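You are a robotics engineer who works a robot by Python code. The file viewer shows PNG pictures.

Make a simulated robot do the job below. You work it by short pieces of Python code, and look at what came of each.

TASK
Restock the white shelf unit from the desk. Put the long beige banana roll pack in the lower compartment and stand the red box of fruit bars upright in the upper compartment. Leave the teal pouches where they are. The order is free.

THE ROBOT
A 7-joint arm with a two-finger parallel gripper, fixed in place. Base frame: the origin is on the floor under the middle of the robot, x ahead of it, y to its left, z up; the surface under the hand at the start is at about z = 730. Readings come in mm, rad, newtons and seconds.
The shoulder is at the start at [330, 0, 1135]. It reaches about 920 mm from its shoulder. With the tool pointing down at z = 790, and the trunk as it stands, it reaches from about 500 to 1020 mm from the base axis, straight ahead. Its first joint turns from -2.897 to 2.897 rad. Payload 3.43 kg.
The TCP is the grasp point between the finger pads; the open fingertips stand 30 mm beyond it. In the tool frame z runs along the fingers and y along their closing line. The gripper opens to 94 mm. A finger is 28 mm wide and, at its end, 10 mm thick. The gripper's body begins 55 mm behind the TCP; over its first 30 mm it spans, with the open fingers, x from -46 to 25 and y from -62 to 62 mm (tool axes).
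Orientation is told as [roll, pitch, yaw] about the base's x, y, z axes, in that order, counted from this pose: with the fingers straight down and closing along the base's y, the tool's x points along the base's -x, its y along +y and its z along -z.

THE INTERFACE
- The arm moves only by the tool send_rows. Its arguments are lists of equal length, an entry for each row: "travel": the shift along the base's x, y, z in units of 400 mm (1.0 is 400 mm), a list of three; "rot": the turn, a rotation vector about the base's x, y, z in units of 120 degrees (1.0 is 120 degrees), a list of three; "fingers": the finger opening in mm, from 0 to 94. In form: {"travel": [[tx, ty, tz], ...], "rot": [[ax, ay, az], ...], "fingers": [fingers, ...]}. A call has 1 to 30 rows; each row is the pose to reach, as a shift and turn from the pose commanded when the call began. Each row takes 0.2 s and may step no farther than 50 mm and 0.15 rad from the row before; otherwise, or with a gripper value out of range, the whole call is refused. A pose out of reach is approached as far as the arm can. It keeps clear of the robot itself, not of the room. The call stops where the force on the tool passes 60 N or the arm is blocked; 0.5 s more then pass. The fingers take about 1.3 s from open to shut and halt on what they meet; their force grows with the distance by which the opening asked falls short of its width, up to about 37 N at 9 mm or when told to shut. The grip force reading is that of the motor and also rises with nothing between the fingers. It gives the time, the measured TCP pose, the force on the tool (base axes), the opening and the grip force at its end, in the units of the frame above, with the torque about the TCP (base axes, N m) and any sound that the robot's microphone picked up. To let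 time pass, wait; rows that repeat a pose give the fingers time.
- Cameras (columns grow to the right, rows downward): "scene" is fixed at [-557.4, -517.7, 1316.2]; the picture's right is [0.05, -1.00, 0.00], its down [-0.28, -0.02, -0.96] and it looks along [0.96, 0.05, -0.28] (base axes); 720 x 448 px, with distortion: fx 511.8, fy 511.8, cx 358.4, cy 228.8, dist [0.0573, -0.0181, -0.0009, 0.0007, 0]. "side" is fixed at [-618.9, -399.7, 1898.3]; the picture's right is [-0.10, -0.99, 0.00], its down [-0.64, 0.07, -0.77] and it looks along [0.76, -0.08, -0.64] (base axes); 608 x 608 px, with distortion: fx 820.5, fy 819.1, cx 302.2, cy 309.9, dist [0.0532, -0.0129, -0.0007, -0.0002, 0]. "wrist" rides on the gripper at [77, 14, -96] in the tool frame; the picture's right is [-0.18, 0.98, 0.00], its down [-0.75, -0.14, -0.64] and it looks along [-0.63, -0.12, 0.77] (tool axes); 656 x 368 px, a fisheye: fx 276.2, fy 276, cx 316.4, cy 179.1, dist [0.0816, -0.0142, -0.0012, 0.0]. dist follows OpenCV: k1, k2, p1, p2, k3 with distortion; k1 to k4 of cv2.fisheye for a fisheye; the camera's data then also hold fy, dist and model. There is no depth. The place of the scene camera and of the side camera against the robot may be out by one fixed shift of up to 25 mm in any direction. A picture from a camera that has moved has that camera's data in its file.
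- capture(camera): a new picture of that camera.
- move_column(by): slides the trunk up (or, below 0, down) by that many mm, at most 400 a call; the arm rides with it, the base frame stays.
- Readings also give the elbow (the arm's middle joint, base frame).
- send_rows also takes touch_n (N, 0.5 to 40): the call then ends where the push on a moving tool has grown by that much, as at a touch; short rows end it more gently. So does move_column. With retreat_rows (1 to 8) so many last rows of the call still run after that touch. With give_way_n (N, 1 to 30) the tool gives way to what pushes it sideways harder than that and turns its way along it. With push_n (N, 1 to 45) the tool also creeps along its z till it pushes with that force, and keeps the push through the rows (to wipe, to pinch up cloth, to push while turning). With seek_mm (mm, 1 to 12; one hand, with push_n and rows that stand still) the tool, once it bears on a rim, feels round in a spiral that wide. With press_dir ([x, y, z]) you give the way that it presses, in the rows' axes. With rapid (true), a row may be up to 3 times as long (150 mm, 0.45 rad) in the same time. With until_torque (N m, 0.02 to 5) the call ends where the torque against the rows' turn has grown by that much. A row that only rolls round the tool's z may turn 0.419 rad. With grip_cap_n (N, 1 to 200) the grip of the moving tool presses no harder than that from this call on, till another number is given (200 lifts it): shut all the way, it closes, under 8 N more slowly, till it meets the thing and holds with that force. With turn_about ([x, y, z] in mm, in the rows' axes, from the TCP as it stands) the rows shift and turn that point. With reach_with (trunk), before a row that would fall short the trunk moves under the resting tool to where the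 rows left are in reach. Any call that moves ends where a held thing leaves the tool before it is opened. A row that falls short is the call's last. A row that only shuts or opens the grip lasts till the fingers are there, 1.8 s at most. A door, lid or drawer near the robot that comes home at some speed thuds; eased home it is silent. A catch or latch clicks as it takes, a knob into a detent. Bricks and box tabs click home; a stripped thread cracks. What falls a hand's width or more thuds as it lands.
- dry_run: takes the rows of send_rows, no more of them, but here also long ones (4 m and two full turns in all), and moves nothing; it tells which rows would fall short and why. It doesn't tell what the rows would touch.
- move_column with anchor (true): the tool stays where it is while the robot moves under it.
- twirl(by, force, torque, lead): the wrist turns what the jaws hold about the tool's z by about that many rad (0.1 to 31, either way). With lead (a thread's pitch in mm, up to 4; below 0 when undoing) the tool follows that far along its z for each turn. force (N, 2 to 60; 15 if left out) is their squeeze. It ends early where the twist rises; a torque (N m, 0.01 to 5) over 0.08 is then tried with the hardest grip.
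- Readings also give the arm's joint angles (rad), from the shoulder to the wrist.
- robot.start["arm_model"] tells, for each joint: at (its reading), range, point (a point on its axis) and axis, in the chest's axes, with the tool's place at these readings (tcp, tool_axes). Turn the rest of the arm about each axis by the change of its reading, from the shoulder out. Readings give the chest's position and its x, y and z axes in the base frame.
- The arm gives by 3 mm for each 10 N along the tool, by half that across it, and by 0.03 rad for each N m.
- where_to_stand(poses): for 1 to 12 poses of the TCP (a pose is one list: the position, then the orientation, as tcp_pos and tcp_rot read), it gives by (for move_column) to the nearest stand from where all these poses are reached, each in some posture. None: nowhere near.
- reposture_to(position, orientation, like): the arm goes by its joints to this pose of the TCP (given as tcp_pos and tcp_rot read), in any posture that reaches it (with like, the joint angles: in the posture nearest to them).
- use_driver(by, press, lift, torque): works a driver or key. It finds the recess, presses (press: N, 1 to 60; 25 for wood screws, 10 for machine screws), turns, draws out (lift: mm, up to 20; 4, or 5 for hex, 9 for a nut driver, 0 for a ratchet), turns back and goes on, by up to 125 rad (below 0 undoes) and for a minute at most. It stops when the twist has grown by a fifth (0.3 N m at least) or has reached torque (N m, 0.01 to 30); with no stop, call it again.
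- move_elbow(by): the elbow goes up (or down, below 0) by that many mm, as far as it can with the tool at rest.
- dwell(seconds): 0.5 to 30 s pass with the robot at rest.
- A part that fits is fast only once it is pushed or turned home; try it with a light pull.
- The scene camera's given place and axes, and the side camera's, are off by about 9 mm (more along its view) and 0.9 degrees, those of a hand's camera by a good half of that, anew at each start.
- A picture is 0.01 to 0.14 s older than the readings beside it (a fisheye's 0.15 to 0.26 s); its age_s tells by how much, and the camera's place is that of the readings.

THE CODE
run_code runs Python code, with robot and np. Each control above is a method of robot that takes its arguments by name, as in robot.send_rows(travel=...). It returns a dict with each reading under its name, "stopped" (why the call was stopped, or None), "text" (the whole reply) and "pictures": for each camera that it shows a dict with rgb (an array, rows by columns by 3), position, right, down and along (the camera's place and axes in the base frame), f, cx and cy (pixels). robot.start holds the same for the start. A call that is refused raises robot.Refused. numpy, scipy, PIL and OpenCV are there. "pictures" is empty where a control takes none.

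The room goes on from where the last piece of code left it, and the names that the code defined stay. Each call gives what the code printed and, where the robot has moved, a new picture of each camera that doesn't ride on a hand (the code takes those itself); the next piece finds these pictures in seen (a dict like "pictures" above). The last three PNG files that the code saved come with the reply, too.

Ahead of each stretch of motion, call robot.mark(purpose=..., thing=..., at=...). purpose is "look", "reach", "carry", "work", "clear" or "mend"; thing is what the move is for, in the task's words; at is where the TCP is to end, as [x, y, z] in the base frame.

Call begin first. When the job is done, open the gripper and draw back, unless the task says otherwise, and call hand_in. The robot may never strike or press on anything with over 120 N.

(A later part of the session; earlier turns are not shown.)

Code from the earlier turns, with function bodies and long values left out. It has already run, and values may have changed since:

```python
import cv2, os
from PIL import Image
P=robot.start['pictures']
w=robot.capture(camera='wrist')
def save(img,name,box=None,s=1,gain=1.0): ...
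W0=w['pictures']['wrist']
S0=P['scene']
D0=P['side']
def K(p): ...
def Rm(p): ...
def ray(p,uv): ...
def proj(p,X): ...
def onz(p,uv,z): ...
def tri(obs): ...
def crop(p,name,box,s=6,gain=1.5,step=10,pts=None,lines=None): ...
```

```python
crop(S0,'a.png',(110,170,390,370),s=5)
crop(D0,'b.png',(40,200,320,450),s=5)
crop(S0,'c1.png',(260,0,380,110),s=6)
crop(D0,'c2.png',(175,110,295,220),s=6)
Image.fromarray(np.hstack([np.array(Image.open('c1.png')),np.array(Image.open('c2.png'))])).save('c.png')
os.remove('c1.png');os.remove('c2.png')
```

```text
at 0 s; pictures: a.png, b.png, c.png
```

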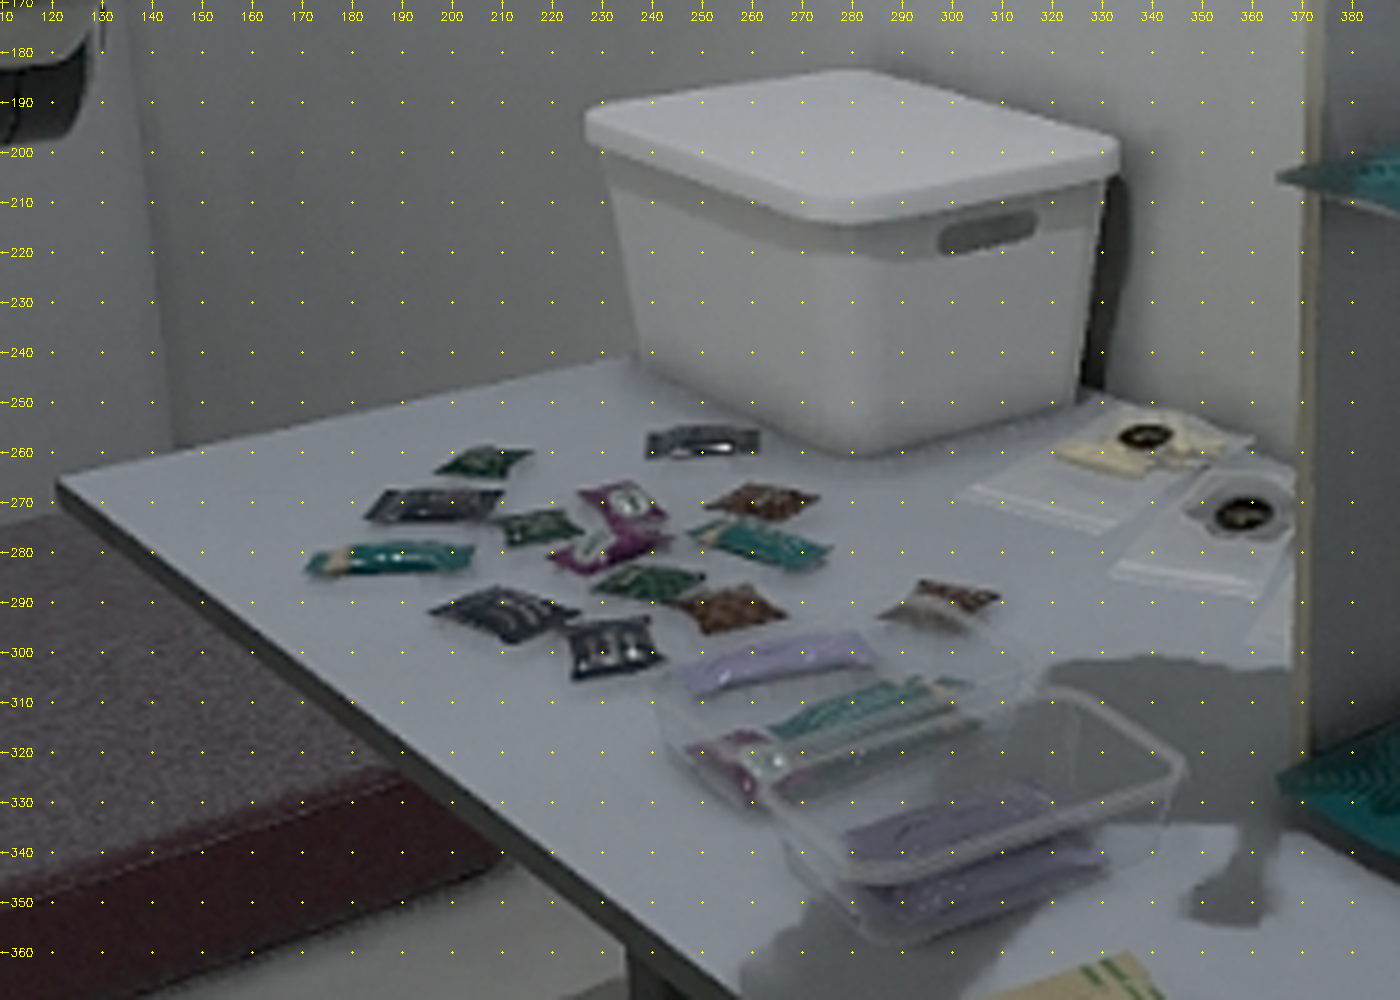

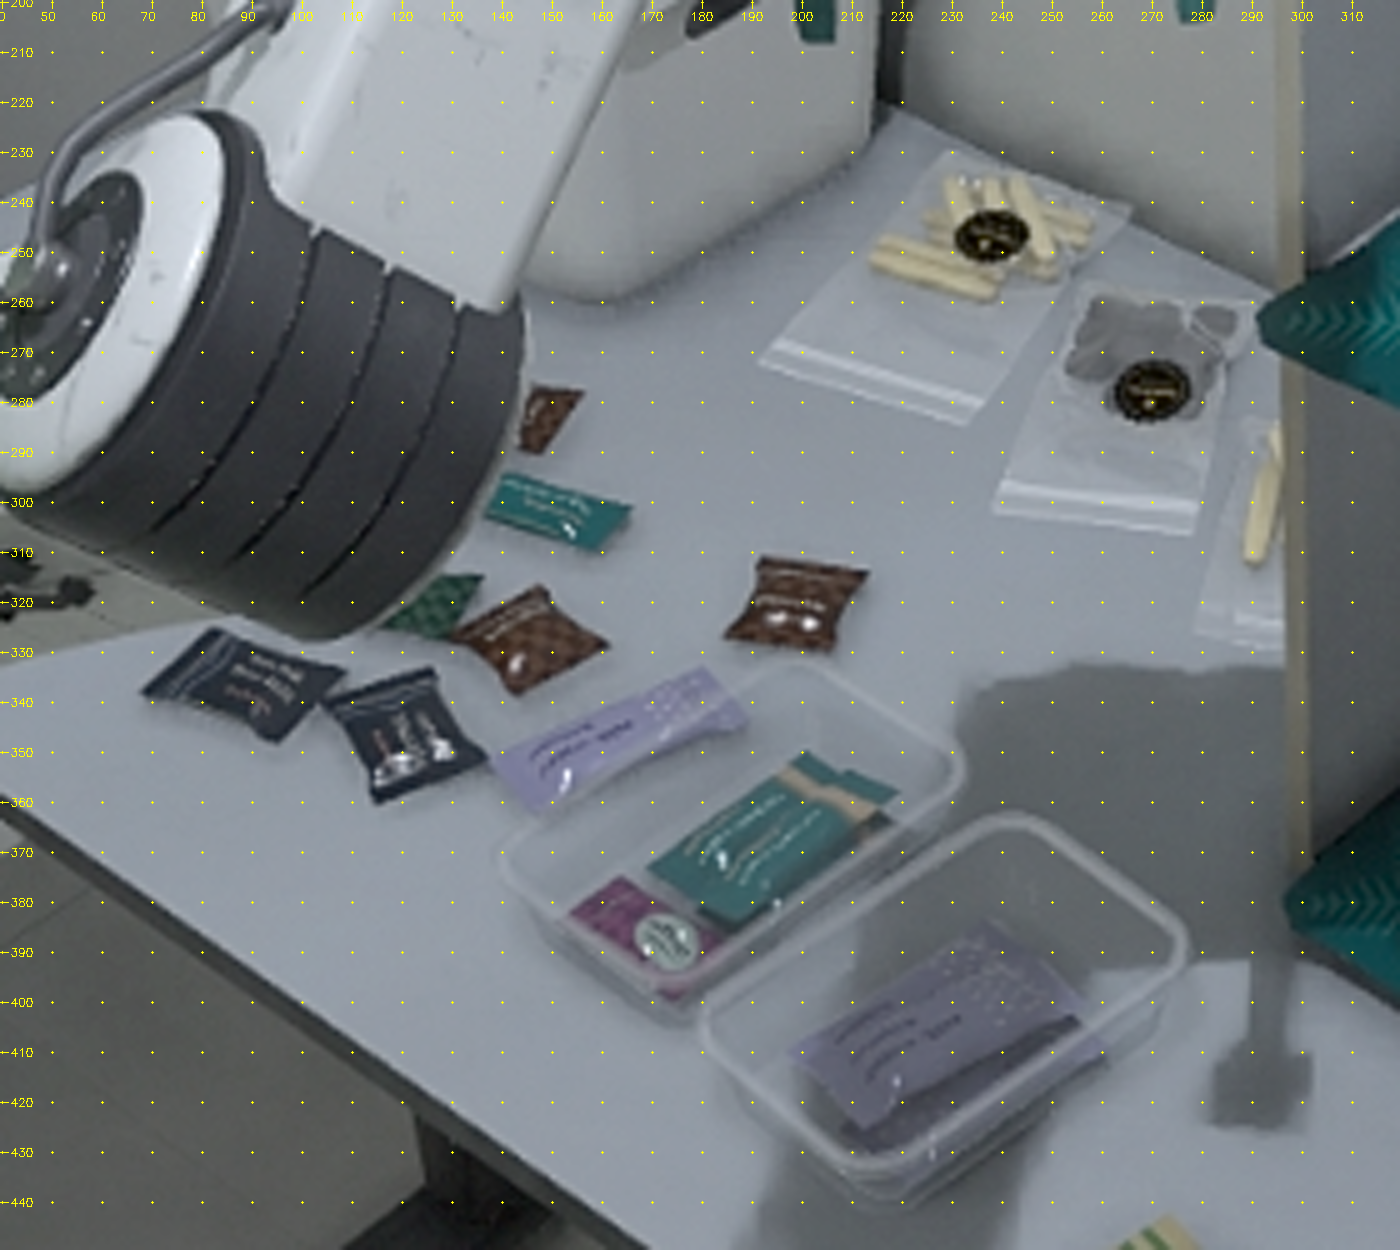

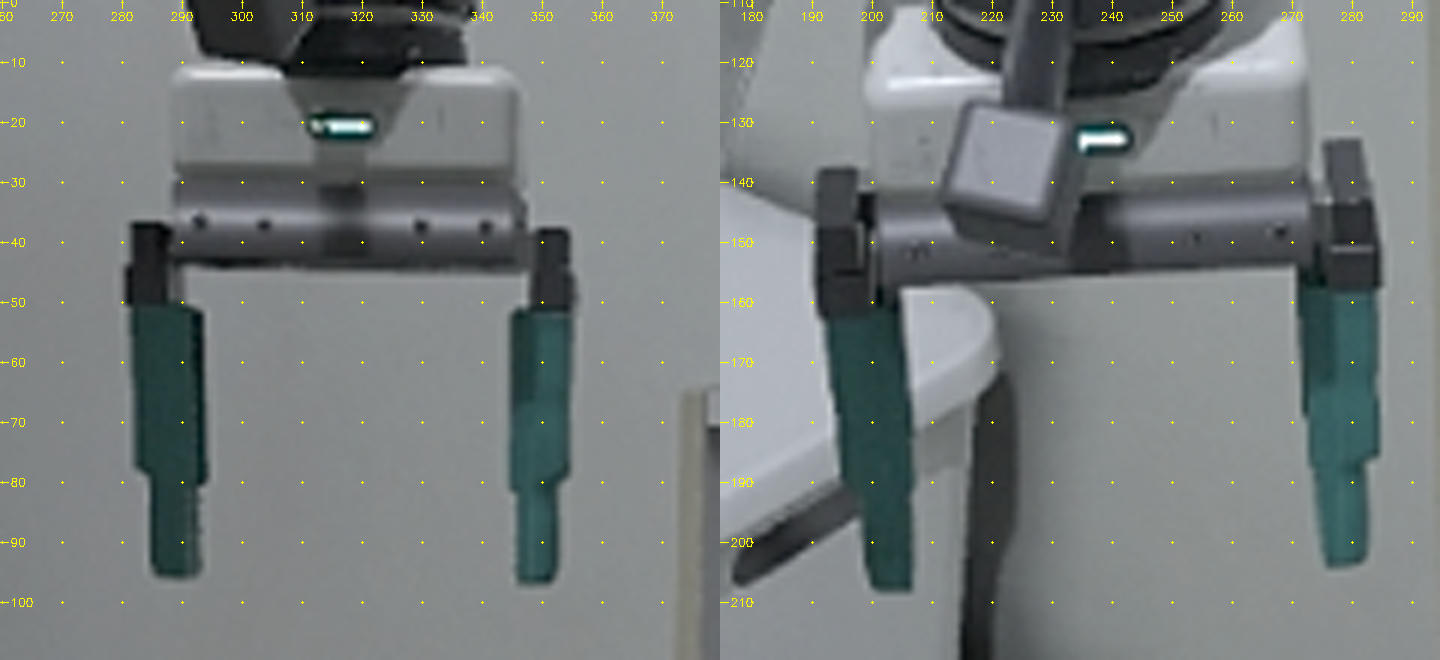

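```python
from scipy.optimize import least_squares
from scipy.spatial.transform import Rotation as Rot, Slerp
np.set_printoptions(precision=2,suppress=True,linewidth=160)
OB={
'labA':dict(S=(338.7,256.8),D=(238,246.6),W=(355.5,212)),
'labB':dict(S=(358.6,272.2),D=(270,277.7),W=(329.8,186.7)),
'candy':dict(S=(298,290.5),D=(199,320.3),W=(379.7,145.5)),
'deskFL':dict(S=(121,265.3),W=(536,164)),
'round':dict(S=(263,321.5),D=(173,387.7),W=(395,73.3)),
'banFR':dict(S=(334.5,359.7),D=(273.5,442.5),W=(304.5,18)),
'banFL':dict(S=(292,374),D=(230.7,469.5)),
'banNL':dict(S=(339.5,428.7),D=(297.5,540)),
'banNR':dict(S=(386.7,412.3),D=(340.5,511.3)),
'lowFR':dict(S=(512.5,393),D=(465.7,464.5),W=(158.5,24)),
'midFR':dict(S=(527.8,244.5),W=(75.5,62)),
'upL':dict(S=(365,204.7),D=(290.7,263.5),W=(287,154.5)),
'upRB':dict(S=(468,204.7),D=(416.5,254),W=(166,175)),
'topFL':dict(S=(373.3,64.5),D=(292.5,99)),
'midBL':dict(S=(455.5,187),D=(396.5,186)),
'bxtFL':dict(S=(420.5,321.7),D=(371,414.5)),
'bxtFR':dict(S=(435,318.5),D=(385,406.7)),
'bxtNL':dict(S=(459.5,357),D=(416.5,466.7)),
'bxtNR':dict(S=(474.7,355),D=(431,460.3)),
'bxbNL':dict(S=(455.5,432),D=(410.5,522.7)),
'bxbNR':dict(S=(475.5,428),D=(430,514)),
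'shadow':dict(S=(355,350),D=(292,417),W=(296.3,51.3)),
'purL':dict(S=(444.5,59),D=(385.5,98.7)),
'lowL':dict(S=(365,325.5),D=(296.5,380),W=(295,87)),
'fL':dict(S=(288.5,95.7),D=(203.3,208)),
'fR':dict(S=(349,96.8),D=(279,204)),
}
KN={'fL':([362,-349.4,1265.4],[4,1.5,1.5]),'fR':([362,-453.4,1265.4],[4,1.5,1.5])}
ZD={'deskFL':0,'shadow':0,'bxbNL':0,'bxbNR':0}
C0=dict(S=S0,D=D0,W=W0)
def adj(p,x):
    q=dict(p);R=Rot.from_rotvec(x[3:6]).as_matrix()
    q['position']=p['position']+x[:3]
    for k in('right','down','along'): q[k]=R@p[k]
    return q
names=list(OB)
X0=np.array([tri([(C0[c],np.array(uv)) for c,uv in OB[n].items()])[0] for n in names])
def res(x):
    C={c:adj(C0[c],x[6*i:6*i+6]) for i,c in enumerate('SDW')}
    sh=x[18:21]; zd=x[21]; X=x[22:].reshape(-1,3); r=[]
    for n,Xi in zip(names,X):
        for c,uv in OB[n].items(): r+=list((proj(C[c],Xi)[0]-uv)/0.7)
        if n in KN: r+=list((Xi-KN[n][0])/KN[n][1])
        if n in ZD: r.append((Xi[2]-zd)/1.0)
    r+=list((x[0:3]-sh)/7)+list(x[3:6]/0.011)+list((x[6:9]-sh)/7)+list(x[9:12]/0.011)+list(x[12:15]/3.5)+list(x[15:18]/0.006)+list(sh/12)+[(zd-730)/5]
    return np.array(r)
sol=least_squares(res,np.r_[np.zeros(21),730,X0.ravel()],x_scale='jac',loss='soft_l1')
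x=sol.x; print(x[:18].reshape(3,6)*[1,1,1,57.3,57.3,57.3],x[18:22],sol.cost)
C={c:adj(C0[c],x[6*i:6*i+6]) for i,c in enumerate('SDW')}
XP=dict(zip(names,x[22:].reshape(-1,3)))
for n,x0 in zip(names,X0): print(n,XP[n],x0,[np.round(proj(C[c],XP[n])[0]-uv,1) for c,uv in OB[n].items()])
```

```text
[[  7.5    3.68 -17.02  -0.77  -0.02  -0.34]
 [  4.51  -4.44  -3.33   0.65   0.14   0.61]
 [  0.66  -0.5   -5.56  -0.11   0.06  -0.07]] [  5.14  -0.3   -7.4  729.79] 10.31163617790032
labA [ 984.89 -384.79  750.34] [ 952.9  -389.06  780.37] [array([0.2, 0. ]), array([ 0. , -0.1]), array([ 0.3, -0.2])]
labB [ 857.19 -453.41  749.69] [ 837.49 -455.98  773.05] [array([-0.1,  0. ]), array([ 0.1, -0.1]), array([ 0.1, -0. ])]
candy [ 742.05 -292.05  735.51] [ 721.44 -297.71  762.09] [array([-0.3,  0.1]), array([ 0.1, -0.1]), array([-0.2, -0. ])]
deskFL [909.81 282.12 729.78] [901.67 287.44 749.5 ] [array([-0.1, -0.1]), array([-0.2, -0. ])]
round [ 532.4  -243.56  745.92] [ 520.87 -248.82  767.46] [array([-0.5, -0. ]), array([0.1, 0. ]), array([-0.3,  0.1])]
banFR [ 370.94 -429.31  748.61] [ 366.84 -431.52  762.44] [array([ 0.6, -0.1]), array([-0.1,  0.1]), array([ 0.3, -0.1])]
banFL [ 320.77 -350.31  744.05] [ 280.65 -359.24  788.72] [array([ 0.1, -0. ]), array([-0.1,  0. ])]
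banNL [ 164.08 -455.49  746.08] [ 133.74 -459.97  785.99] [array([-0.2,  0. ]), array([ 0.2, -0.1])]
banNR [ 213.35 -532.52  744.92] [ 186.05 -534.92  779.91] [array([-0.4,  0.1]), array([ 0.4, -0.1])]
lowFR [ 291.61 -765.07  742.6 ] [ 291.57 -769.09  748.61] [array([-0. , -0.1]), array([0.1, 0.1]), array([0.1, 0. ])]
midFR [ 290.33 -763.52 1030.93] [ 290.66 -759.34 1040.97] [array([ 0.1, -0.1]), array([ 0.1, -0. ])]
upL [ 527.33 -479.39 1035.02] [ 517.8  -481.54 1050.77] [array([-0.1,  0.1]), array([ 0.1, -0.2]), array([-0. , -0.1])]
upRB [ 522.14 -699.07 1041.64] [ 520.68 -702.66 1050.68] [array([0.1, 0.1]), array([-0.2, -0. ]), array([-0.1,  0.1])]
topFL [ 564.34 -490.73 1323.44] [ 534.45 -495.72 1341.49] [array([ 0.2, -0. ]), array([-0.2,  0. ])]
midBL [ 765.16 -707.58 1030.05] [ 737.79 -708.99 1051.29] [array([ 0.9, -0.1]), array([-0.5,  0.1])]
bxtFL [ 311.69 -593.14  869.4 ] [ 287.15 -594.94  896.62] [array([ 0.4, -0.1]), array([-0.4,  0.1])]
bxtFR [ 327.32 -620.25  869.08] [ 304.26 -621.92  894.89] [array([-0.1,  0. ]), array([ 0.1, -0. ])]
bxtNL [ 198.06 -647.98  865.93] [ 179.22 -649.23  890.03] [array([ 0.3, -0. ]), array([-0.3,  0. ])]
bxtNR [ 210.35 -674.25  863.62] [ 192.7  -675.47  886.46] [array([ 0.1, -0. ]), array([-0.1,  0. ])]
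bxbNL [ 190.26 -647.8   729.84] [ 169.26 -648.34  758.79] [array([-0.3,  0.2]), array([ 0.3, -0.1])]
bxbNR [ 203.95 -683.52  729.73] [ 186.03 -684.31  755.02] [array([-0.1, -0.1]), array([0.1, 0.1])]
shadow [ 445.79 -466.82  729.79] [ 440.76 -469.08  744.1 ] [array([ 0.4, -0.2]), array([-1.2,  0.4]), array([-0.4,  0.2])]
purL [ 527.47 -629.85 1333.92] [ 505.32 -633.4  1349.86] [array([-0.7,  0. ]), array([ 0.4, -0. ])]
lowL [ 526.52 -485.04  747.72] [ 520.22 -487.23  762.82] [array([ 0.2, -0.1]), array([0.1, 0.1]), array([ 0.3, -0. ])]
fL [ 361.72 -348.79 1265.77] [ 330.88 -356.87 1287.11] [array([-0.2,  0.2]), array([ 0.3, -0.1])]
fR [ 360.86 -453.89 1265.71] [ 333.34 -459.34 1285.66] [array([-0.1,  0.2]), array([-0.1, -0.1])]
at 0 s; pictures: none, as the robot has not moved
```

```python
XC=x[:18].copy()
def cal(p,name): return adj(p,XC[0:6] if name=='scene' else XC[6:12])
S,D,Wc=C['S'],C['D'],C['W']
O=np.array([291,-764.3,0]); U=np.array([1,1,0])/2**.5; Dd=np.array([1,-1,0])/2**.5; Z=np.array([0,0,1.])
def sh(u,d,z): return O+u*U+d*Dd+z*Z
def tosh(X): X=np.array(X,float)-O; return np.stack([X@U,X@Dd,X@Z],-1)
for n,uv,z in [('topFRout',(557.5,61),1323.4),('botFRout',(518,401),730),('botBRout',(592,348),730),('lowBL',(450,291),743),('mid front',(432,219.5),1031)]:
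    print(n,tosh(onz(S,uv,z)))
for n,uv,z in [('mid front',(375,291),1031),('mid front2',(459,330),1031),('up pouch FR',(360,299),1035),('low pouch FR',(362,414),748),('low pouch BR',(406,366),752),('low front',(415,435),743),('desk corner',(370.5,592),730),('topBL',(404,38),1323.4),('top front',(483,167),1323.4)]:
    print(n,tosh(onz(D,uv,z)))
for n,uv,z in [('mid front',(188,122.5),1031),('up pouch FR',(198,104),1035),('low pouch FR',(239,57),748),('low front',(235,65),743),('box far-left bottom',(230,13),730),('box top FR',(198,29),869),('box top FL',(207,21),869)]:
    print(n,tosh(onz(Wc,uv,z)),onz(Wc,uv,z))
print('box FL bottom',onz(S,(415,387),730),onz(D,(364,465),730))
def boxlines(c,ax,ay,hx,hy,z0,z1):
    L=[];cs=[c+sx*hx*ax+sy*hy*ay for sx,sy in[(1,1),(1,-1),(-1,-1),(-1,1)]]
    for i in range(4):
        a,b=cs[i],cs[(i+1)%4]
        L+=[(a+z0*Z,b+z0*Z),(a+z1*Z,b+z1*Z),(a+z0*Z,a+z1*Z)]
    return L
def hd(a): a=np.radians(a); return np.array([np.cos(a),np.sin(a),0])
L=boxlines(sh(186,145,0),U,Dd,186,145,743,1018)+boxlines(sh(186,145,0),U,Dd,186,145,1031,1310)
LB=boxlines(np.array([261,-635,0]),hd(25),hd(115),71,20,730,842)
crop(S,'a.png',(280,40,660,448),s=3,step=20,lines=L+LB)
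crop(D,'b.png',(340,390,460,540),s=6,step=20,lines=LB)
crop(Wc,'c.png',(0,0,340,368),s=3,step=20,lines=L+LB)
AM=robot.start['arm_model']
q0=np.array(AM['at']);QR=np.array(AM['range']);AP=np.array(AM['point']);AA=np.array(AM['axis']);AA/=np.linalg.norm(AA,axis=1)[:,None]
T0=np.array(AM['tcp']);TA=np.array(AM['tool_axes']).T
CH=np.array(robot.start['chest position'])
def rod(a,t):
    Kx=np.array([[0,-a[2],a[1]],[a[2],0,-a[0]],[-a[1],a[0],0]]);return np.eye(3)+np.sin(t)*Kx+(1-np.cos(t))*Kx@Kx
def fk(q,ch=CH):
    R=np.eye(3);t=np.array(ch,float);Ts=[];pts=[];axs=[]
    for i in range(7):
        pts.append(R@AP[i]+t);axs.append(R@AA[i])
        Ri=rod(AA[i],q[i]-q0[i]); t=t+R@(AP[i]-Ri@AP[i]); R=R@Ri; Ts.append((R,t))
    return R@T0+t,R@TA,np.array(pts),np.array(axs),Ts
print(fk(q0)[:2])
r=robot.dry_run(travel=[[-0.2,-0.5,-0.9]],rot=[[0,0,0.2]],fingers=[94]);print(r)
```

```text
topFRout [ -15.85   -7.99 1323.4 ]
botFRout [-11.06   3.6  730.  ]
botBRout [-11.95 301.65 730.  ]
lowBL [367.88 288.67 743.  ]
mid front [ 206.79   -3.25 1031.  ]
mid front [ 212.45   -0.52 1031.  ]
mid front2 [  52.      2.88 1031.  ]
up pouch FR [ 216.52  -37.22 1035.  ]
low pouch FR [210.84 -22.2  748.  ]
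low pouch BR [217.83 133.69 752.  ]
low front [107.29   1.32 743.  ]
desk corner [ -11.85 -299.82  730.  ]
topBL [ 385.97  301.47 1323.4 ]
top front [  53.67    3.84 1323.4 ]
mid front [ 211.85    1.53 1031.  ] [ 441.88 -615.58 1031.  ]
up pouch FR [ 215.59  -38.91 1035.  ] [ 415.93 -584.34 1035.  ]
low pouch FR [212.71 -23.96 748.  ] [ 424.47 -596.95  748.  ]
low front [212.81   0.56 743.  ] [ 441.88 -614.22  743.  ]
box far-left bottom [144.06 -99.51 730.  ] [ 322.5  -592.07  730.  ]
box top FR [129.64 -78.37 869.  ] [ 327.26 -617.21  869.  ]
box top FL [ 138.9  -100.22  869.  ] [ 318.35 -595.22  869.  ]
box FL bottom [ 314.92 -588.31  730.  ] [ 318.42 -587.99  730.  ]
(array([ 371. , -402.4, 1295.8]), array([[-1., -0.,  0.],
       [-0.,  1.,  0.],
       [-0.,  0., -1.]]))
{'stopped': None, 'text': 'every row is in reach', 'every row is in reach': '', 'pictures': {}}
at 0 s; pictures: scene, side, a.png, b.png, c.png
```

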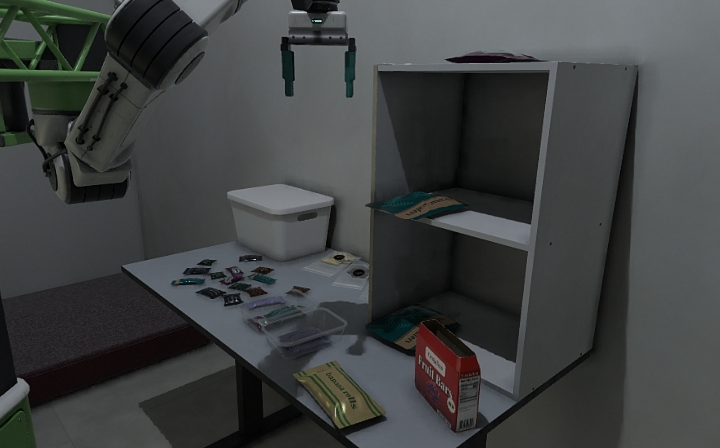

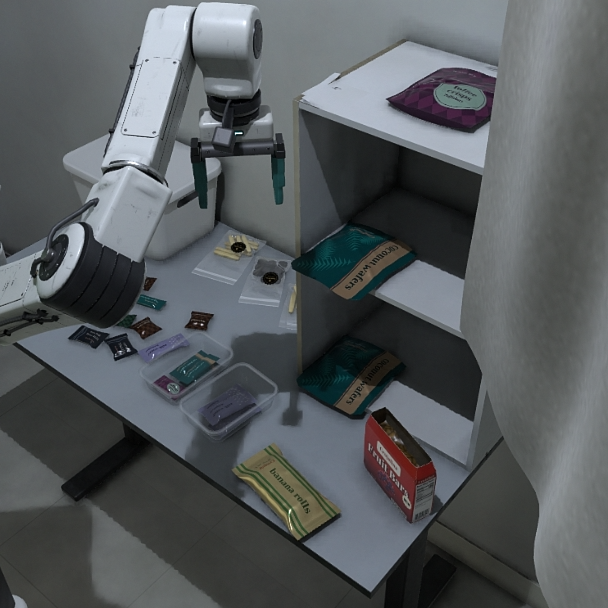

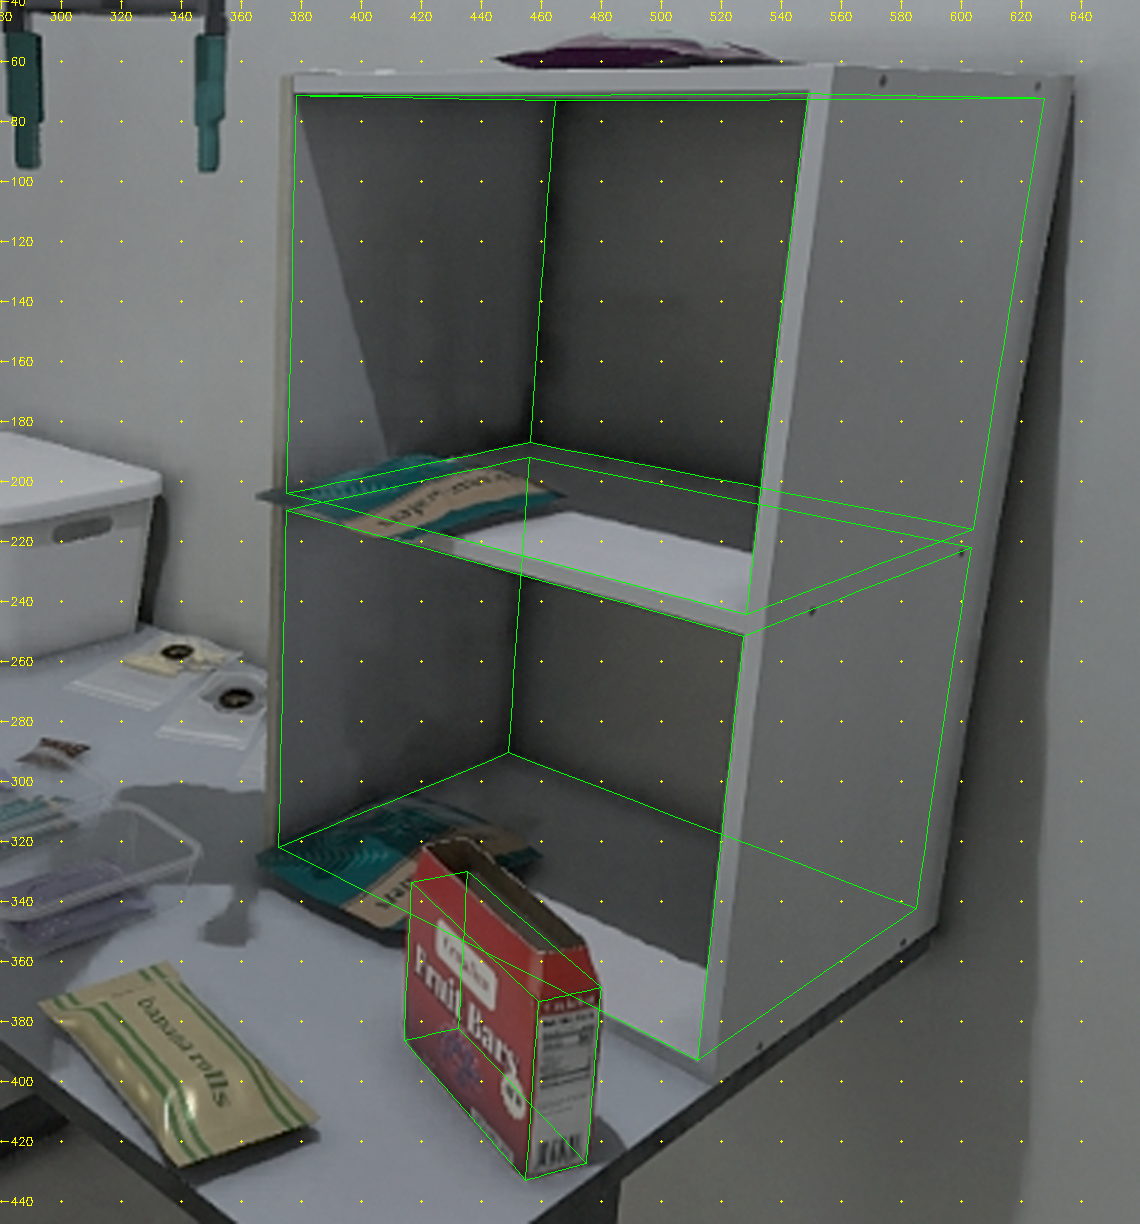

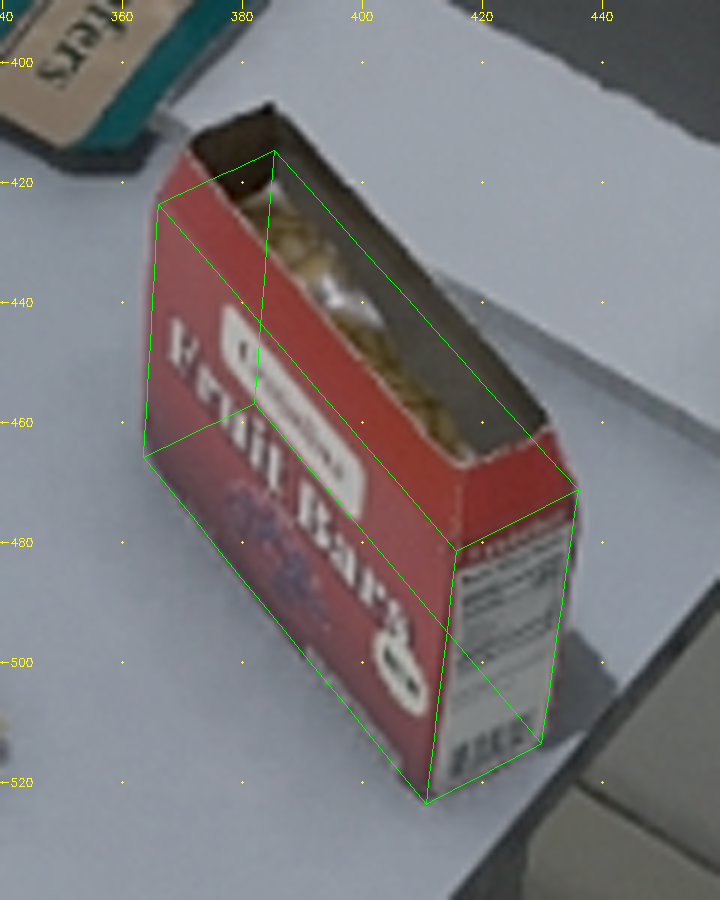

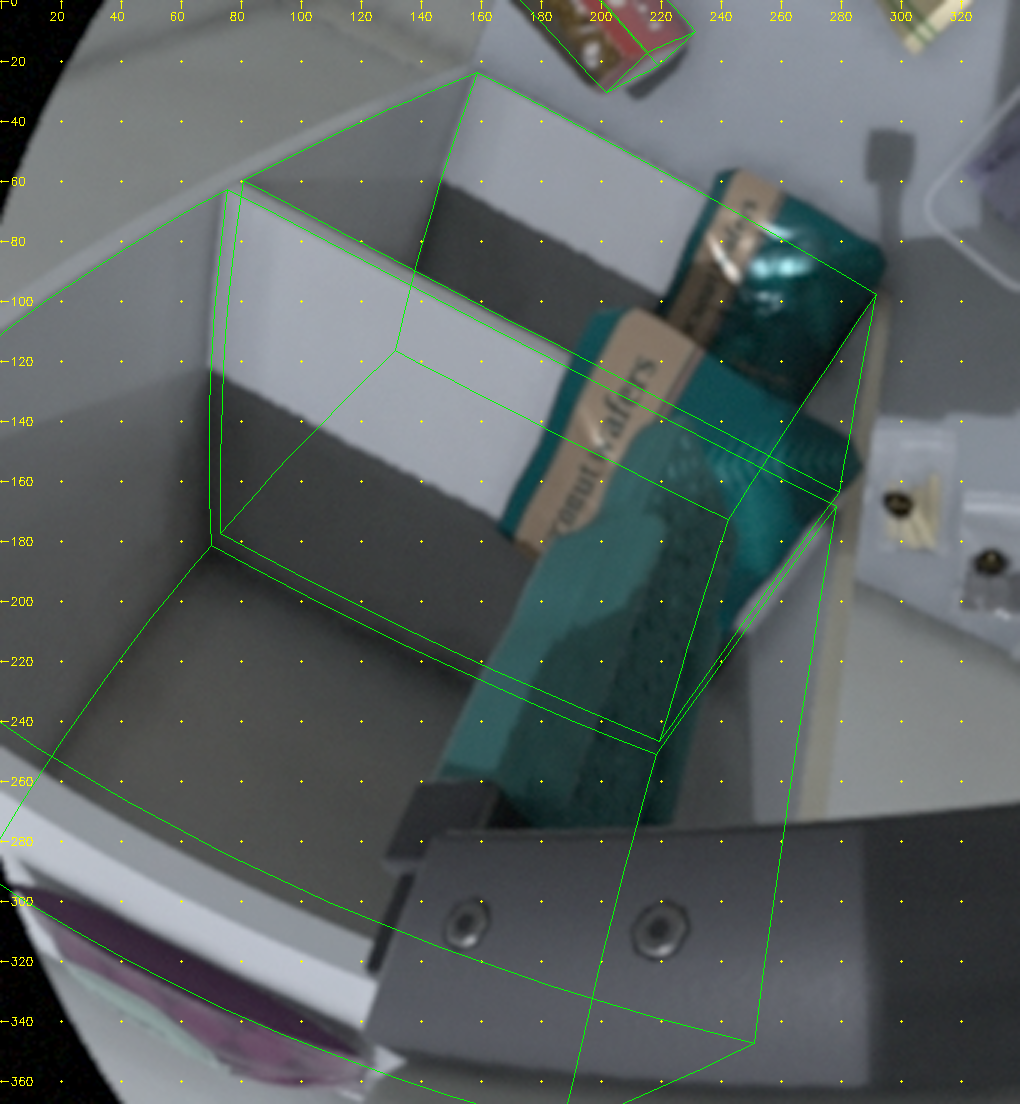

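```python
EL=np.array([117.8,-234.7,1341.9])-CH
W7=AP[5].copy(); W5=AP[4]+AA[4]*((W7-AP[4])@AA[4])
print(EL,W5,W7,np.linalg.norm(W5-W7))
# spheres: (link index, centre in the chest frame at q0, radius, name)
SP=[]
for t in np.linspace(0.1,1,7): SP.append((2,EL*t,62,'upper'))
SP.append((3,EL,78,'elbow'))
for t in np.linspace(0,1,7): SP.append((4,AP[4]+(W5-AP[4])*t,48,'fore'))
for dz in (0,-30,-60): SP.append((5,W7+[0,0,dz],50,'wrist'))
def tl(v): return T0+TA@np.array(v,float)
SP.append((6,tl([0,0,-115]),42,'flange'))
SP.append((6,tl([82,15,-103]),24,'cam'));SP.append((6,tl([55,10,-122]),16,'cam'))
def drawsp(p,name,box,s,q,ch):
    Ts=fk(q,ch)[4]; crop(p,name,box,s=s,step=40,gain=1.3); a=np.array(Image.open(name))
    for li,c,r,n in SP:
        X=Ts[li][0]@c+Ts[li][1]; u=proj(p,X)[0]; rr=r*p['f']/((X-p['position'])@p['along'])
        cv2.circle(a,(int((u[0]-box[0]+.5)*s),int((u[1]-box[1]+.5)*s)),int(rr*s),(0,255,0),1)
    Image.fromarray(a).save(name)
drawsp(D,'a.png',(0,0,320,360),3,q0,CH)
drawsp(S,'b.png',(0,0,400,448),2,q0,CH)
```

```text
[-213.4 -233.8  206.7] [  57.9  -339.47  365.62] [  39.8 -401.5  365.6] 64.61328806014299
at 0 s; pictures: a.png, b.png
```

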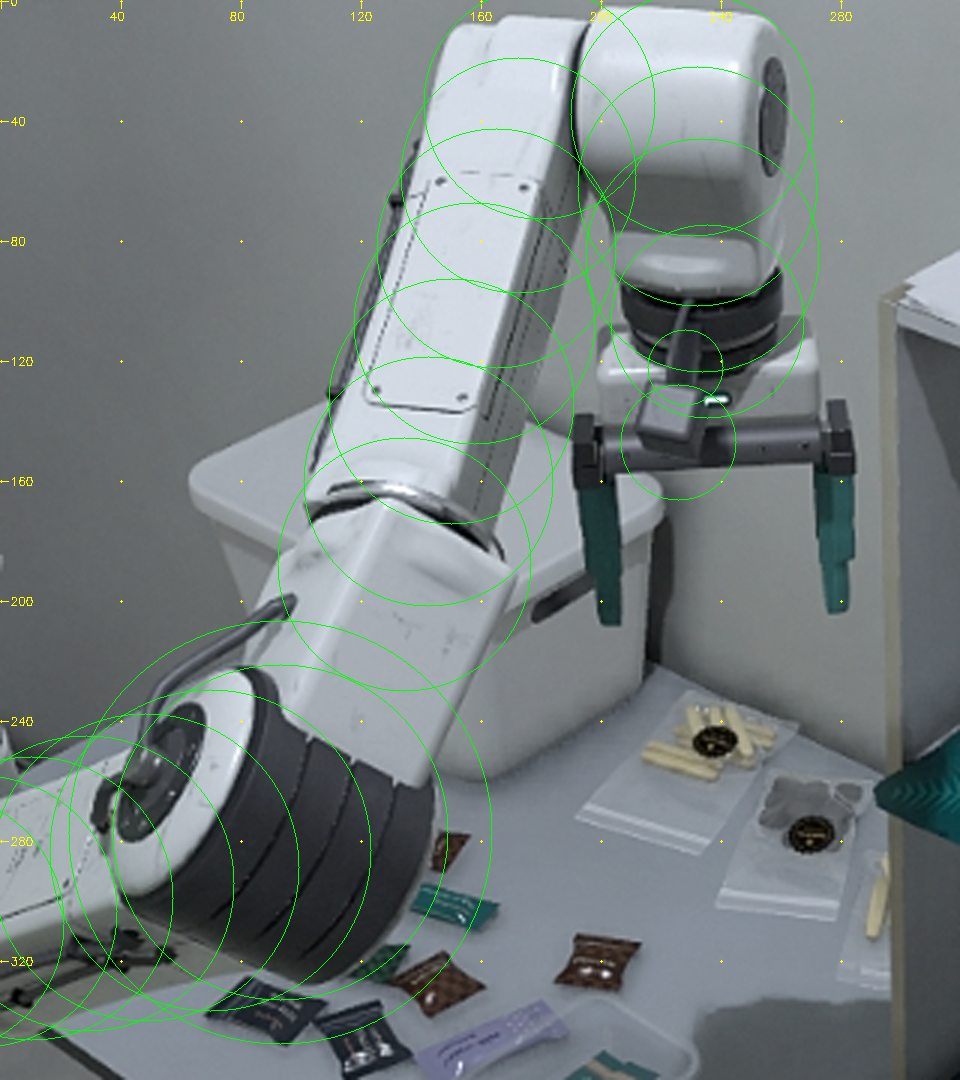

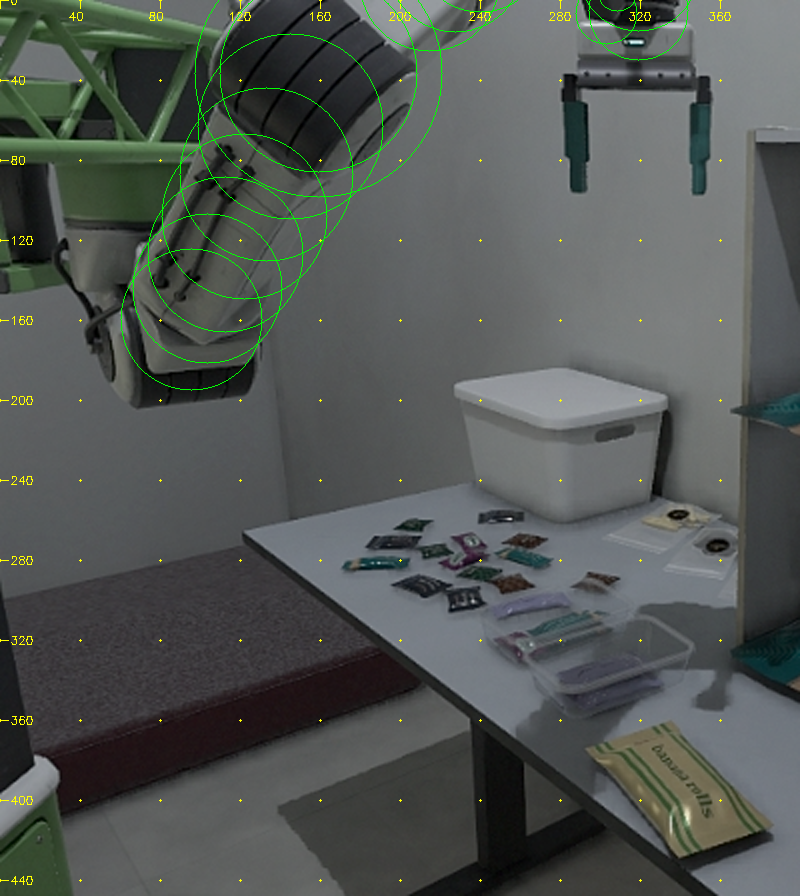

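```python
def RT(h,th):
    t=np.radians(th);z=np.sin(t)*hd(h)-np.cos(t)*Z;x=np.cos(t)*hd(h)+np.sin(t)*Z
    return np.stack([x,np.cross(z,x),z],1)
def ik(q,p,R,ch=CH,k=0.0,it=25):
    q=q.copy();mid=QR.mean(1);half=(QR[:,1]-QR[:,0])/2
    for i in range(it):
        t,Rc,pts,axs,_=fk(q,ch)
        e=np.r_[(p-t)/300,Rot.from_matrix(R@Rc.T).as_rotvec()]
        J=np.vstack([np.cross(axs,t-pts).T/300,axs.T])
        Ji=J.T@np.linalg.inv(J@J.T+1e-4*np.eye(6)); dq=Ji@e
        if i<5: dq+=(np.eye(7)-Ji@J)@(-k*((q-mid)/half)**3)
        q=np.clip(q+np.clip(dq,-.2,.2),QR[:,0],QR[:,1])
        if i>=5 and np.linalg.norm(e)<1e-4: break
    return q,np.linalg.norm(e)*300
BC=np.array([261,-635,0.]); PC=np.array([267.3,-442,0.])
def ob(c,h,hx,hy,z0,z1): return (np.array([c[0],c[1],(z0+z1)/2]),np.stack([hd(h),hd(h+90),Z],1),np.array([hx,hy,(z1-z0)/2]))
def obs_(u0,u1,d0,d1,z0,z1): return ob(sh((u0+u1)/2,(d0+d1)/2,0),45,(u1-u0)/2,(d1-d0)/2,z0,z1)
for uvD,uvW in [((277,389),(308,68)),((242,362),(341,96)),((213,434),(356,16)),((180,404),(387,49))]:
    X=tri([(D,np.array(uvD)),(Wc,np.array(uvW))]);print('tub',X,tosh(X[0]))
OBS={'right':obs_(-13,0,0,302,730,1324),'left':obs_(372,386,0,302,730,1324),'bot':obs_(0,372,0,302,730,743),'mid':obs_(0,372,0,302,1018,1031),'top':obs_(0,372,0,302,1310,1324),
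'upP':obs_(208,372,-42,135,1028,1068),'lowP':obs_(208,372,-32,140,740,782),'desk':obs_(-12,1180,-300,302,700,730),'tubs':obs_(345,600,-260,-70,730,790),
'box':ob(BC,25,71,20,730,870),'pack':ob(PC,33.5,94,45,730,765)}
GP=[(6,tl([x_,y_,z_]),1,'body') for x_ in(-46,-10,25) for y_ in(-62,-30,0,30,62) for z_ in(-55,-85)]
def clear(q,ch=CH,wd=94,skip=()):
    Ts=fk(q,ch)[4];out={}
    FP=[(6,tl([x_,y_*(wd/2+e_),z_]),0,'finger') for x_ in(-14,14) for y_ in(-1,1) for z_,e_ in((30,0),(30,10),(0,0),(0,15),(-40,0),(-40,15))]
    AL=SP+GP+FP
    X=np.array([Ts[li][0]@c+Ts[li][1] for li,c,r,n in AL]);rs=np.array([s[2] for s in AL])
    for k,(c,R,h) in OBS.items():
        if k in skip: continue
        a=np.abs((X-c)@R)-h; d=np.linalg.norm(np.maximum(a,0),axis=1)+np.minimum(a.max(1),0)-rs
        i=d.argmin();out[k]=(round(d[i]),AL[i][3])
    return sorted([(v[0],k,v[1]) for k,v in out.items()])[:3]
def elbow(q,ch=CH): T=fk(q,ch)[4][2];return T[0]@EL+T[1]
def sim(q,WPs,ch=CH,k=0.0,n=12,every=6):
    p,R=fk(q,ch)[:2]
    for name,p1,R1,wd in WPs:
        sl=Slerp([0,1],Rot.from_matrix([R,R1]))
        for i in range(1,n+1):
            q,e=ik(q,p+(p1-p)*i/n,sl(i/n).as_matrix(),ch,k)
            if i%every==0: print(name,i,q,'err%.1f'%e,elbow(q,ch).round(),clear(q,ch,wd))
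        p,R=p1,R1
    return q
TH=65
G=BC+35*hd(25)+822*Z; RG=RT(205,TH)
WB=[('pre',G-85*RG[:,2]-25*Dd,RG,80),('grip',G,RG,80),('out',sh(100,-170,870),RT(240,TH),40),('up',sh(100,-160,1140),RT(310,TH),40),('in',sh(100,75,1130),RT(315,TH),40),('back',sh(100,-60,1140),RT(315,TH),80)]
for k in (0,0.05):
    print('k',k);qq=sim(q0,WB,k=k)
```

```text
tub (array([ 476.92, -443.39,  777.64]), [array([-0.3,  0. ]), array([-0.2,  0.1])]) [358.38 -95.45 777.64]
tub (array([ 557.27, -380.48,  778.1 ]), [array([-0.1, -0. ]), array([-0.,  0.])]) [459.68 -83.12 778.1 ]
tub (array([ 382.49, -322.16,  771.35]), [array([ 0.1, -0. ]), array([0.1, 0. ])]) [ 377.33 -247.95  771.35]
tub (array([ 463.89, -261.98,  769.97]), [array([0.5, 0.1]), array([0.5, 0. ])]) [ 477.44 -232.94  769.97]
k 0
pre 6 [ 2.21  1.91 -1.53  2.07  1.62 -1.96 -0.39] err0.0 [ 150. -307. 1263.] [(39, 'upP', 'body'), (54, 'left', 'wrist'), (66, 'top', 'wrist')]
pre 12 [ 1.85  1.63 -2.27  1.73  0.98 -1.89 -0.44] err0.0 [ 254. -371. 1133.] [(-8, 'left', 'wrist'), (-1, 'box', 'finger'), (32, 'mid', 'wrist')]
grip 6 [ 1.87  1.6  -2.31  1.63  0.93 -1.8  -0.5 ] err0.0 [ 249. -369. 1123.] [(8, 'box', 'finger'), (19, 'left', 'wrist'), (44, 'lowP', 'body')]
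grip 12 [ 1.87  1.57 -2.36  1.51  0.9  -1.71 -0.55] err0.0 [ 246. -368. 1109.] [(2, 'box', 'body'), (42, 'lowP', 'body'), (47, 'tubs', 'fore')]
out 6 [ 2.04  1.71 -2.45  1.85  0.63 -1.58 -0.54] err0.0 [ 182. -347. 1161.] [(-20, 'box', 'finger'), (63, 'pack', 'body'), (69, 'lowP', 'body')]
out 12 [ 2.21  1.84 -2.55  2.05  0.28 -1.39 -0.55] err0.0 [ 127. -311. 1208.] [(1, 'box', 'finger'), (86, 'pack', 'body'), (104, 'tubs', 'fore')]
up 6 [ 2.57  2.15 -2.39  2.08 -0.3  -0.66 -0.57] err0.0 [  70. -202. 1320.] [(110, 'box', 'finger'), (118, 'upP', 'body'), (121, 'mid', 'finger')]
up 12 [ 2.86  1.79 -1.65  1.7  -0.66  0.44 -0.79] err3.4 [ -12. -138. 1215.] [(129, 'upP', 'finger'), (145, 'right', 'finger'), (158, 'mid', 'finger')]
in 6 [ 2.55  1.79 -1.72  1.47 -0.64  0.42 -0.77] err0.0 [  45. -236. 1214.] [(69, 'right', 'finger'), (81, 'mid', 'finger'), (89, 'upP', 'finger')]
in 12 [ 2.22  1.74 -1.75  1.09 -0.59  0.5  -0.84] err0.0 [ 136. -320. 1193.] [(37, 'right', 'body'), (38, 'top', 'cam'), (62, 'upP', 'body')]
back 6 [ 2.41  1.76 -1.72  1.31 -0.62  0.48 -0.82] err0.0 [  80. -275. 1203.] [(45, 'right', 'finger'), (53, 'top', 'cam'), (69, 'upP', 'body')]
back 12 [ 2.59  1.77 -1.68  1.47 -0.63  0.49 -0.83] err0.0 [  35. -225. 1206.] [(57, 'right', 'finger'), (74, 'upP', 'finger'), (92, 'mid', 'finger')]
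k 0.05
pre 6 [ 2.21  1.92 -1.53  2.07  1.63 -1.95 -0.39] err0.0 [ 150. -306. 1266.] [(39, 'upP', 'body'), (54, 'left', 'wrist'), (66, 'top', 'wrist')]
pre 12 [ 1.84  1.65 -2.29  1.73  1.   -1.87 -0.43] err0.0 [ 258. -372. 1140.] [(-8, 'left', 'wrist'), (-1, 'box', 'finger'), (32, 'mid', 'wrist')]
grip 6 [ 1.89  1.57 -2.28  1.62  0.9  -1.83 -0.52] err0.0 [ 243. -368. 1113.] [(8, 'box', 'finger'), (19, 'left', 'wrist'), (44, 'lowP', 'body')]
grip 12 [ 1.93  1.48 -2.24  1.49  0.77 -1.79 -0.63] err0.0 [ 229. -361. 1080.] [(2, 'box', 'body'), (42, 'lowP', 'body'), (43, 'tubs', 'fore')]
out 6 [ 2.17  1.53 -2.25  1.82  0.45 -1.71 -0.75] err0.0 [ 144. -327. 1098.] [(-20, 'box', 'finger'), (61, 'tubs', 'fore'), (63, 'pack', 'body')]
out 12 [ 2.44  1.54 -2.25  2.02  0.12 -1.51 -0.95] err0.0 [  64. -267. 1102.] [(1, 'box', 'finger'), (82, 'tubs', 'fore'), (86, 'pack', 'body')]
up 6 [ 2.78  1.74 -2.01  2.16  0.07 -0.76 -1.35] err0.0 [  -6. -164. 1185.] [(110, 'box', 'finger'), (118, 'upP', 'body'), (121, 'mid', 'finger')]
up 12 [ 2.86  2.02 -1.88  1.87  0.18  0.25 -1.5 ] err7.2 [  11. -130. 1288.] [(126, 'upP', 'finger'), (143, 'right', 'finger'), (156, 'mid', 'finger')]
in 6 [ 2.55  1.96 -1.93  1.6  -0.    0.26 -1.27] err0.0 [  58. -227. 1266.] [(69, 'right', 'finger'), (81, 'mid', 'finger'), (89, 'upP', 'finger')]
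in 12 [ 2.21  1.85 -1.95  1.17 -0.19  0.4  -1.08] err0.0 [ 140. -314. 1226.] [(37, 'right', 'body'), (38, 'top', 'cam'), (62, 'upP', 'body')]
back 6 [ 2.41  1.8  -1.79  1.33 -0.49  0.44 -0.9 ] err0.0 [  81. -273. 1216.] [(45, 'right', 'finger'), (53, 'top', 'cam'), (69, 'upP', 'body')]
back 12 [ 2.59  1.72 -1.62  1.45 -0.74  0.53 -0.76] err0.0 [  34. -228. 1192.] [(57, 'right', 'finger'), (74, 'upP', 'finger'), (92, 'mid', 'finger')]
at 0 s; pictures: none, as the robot has not moved
```

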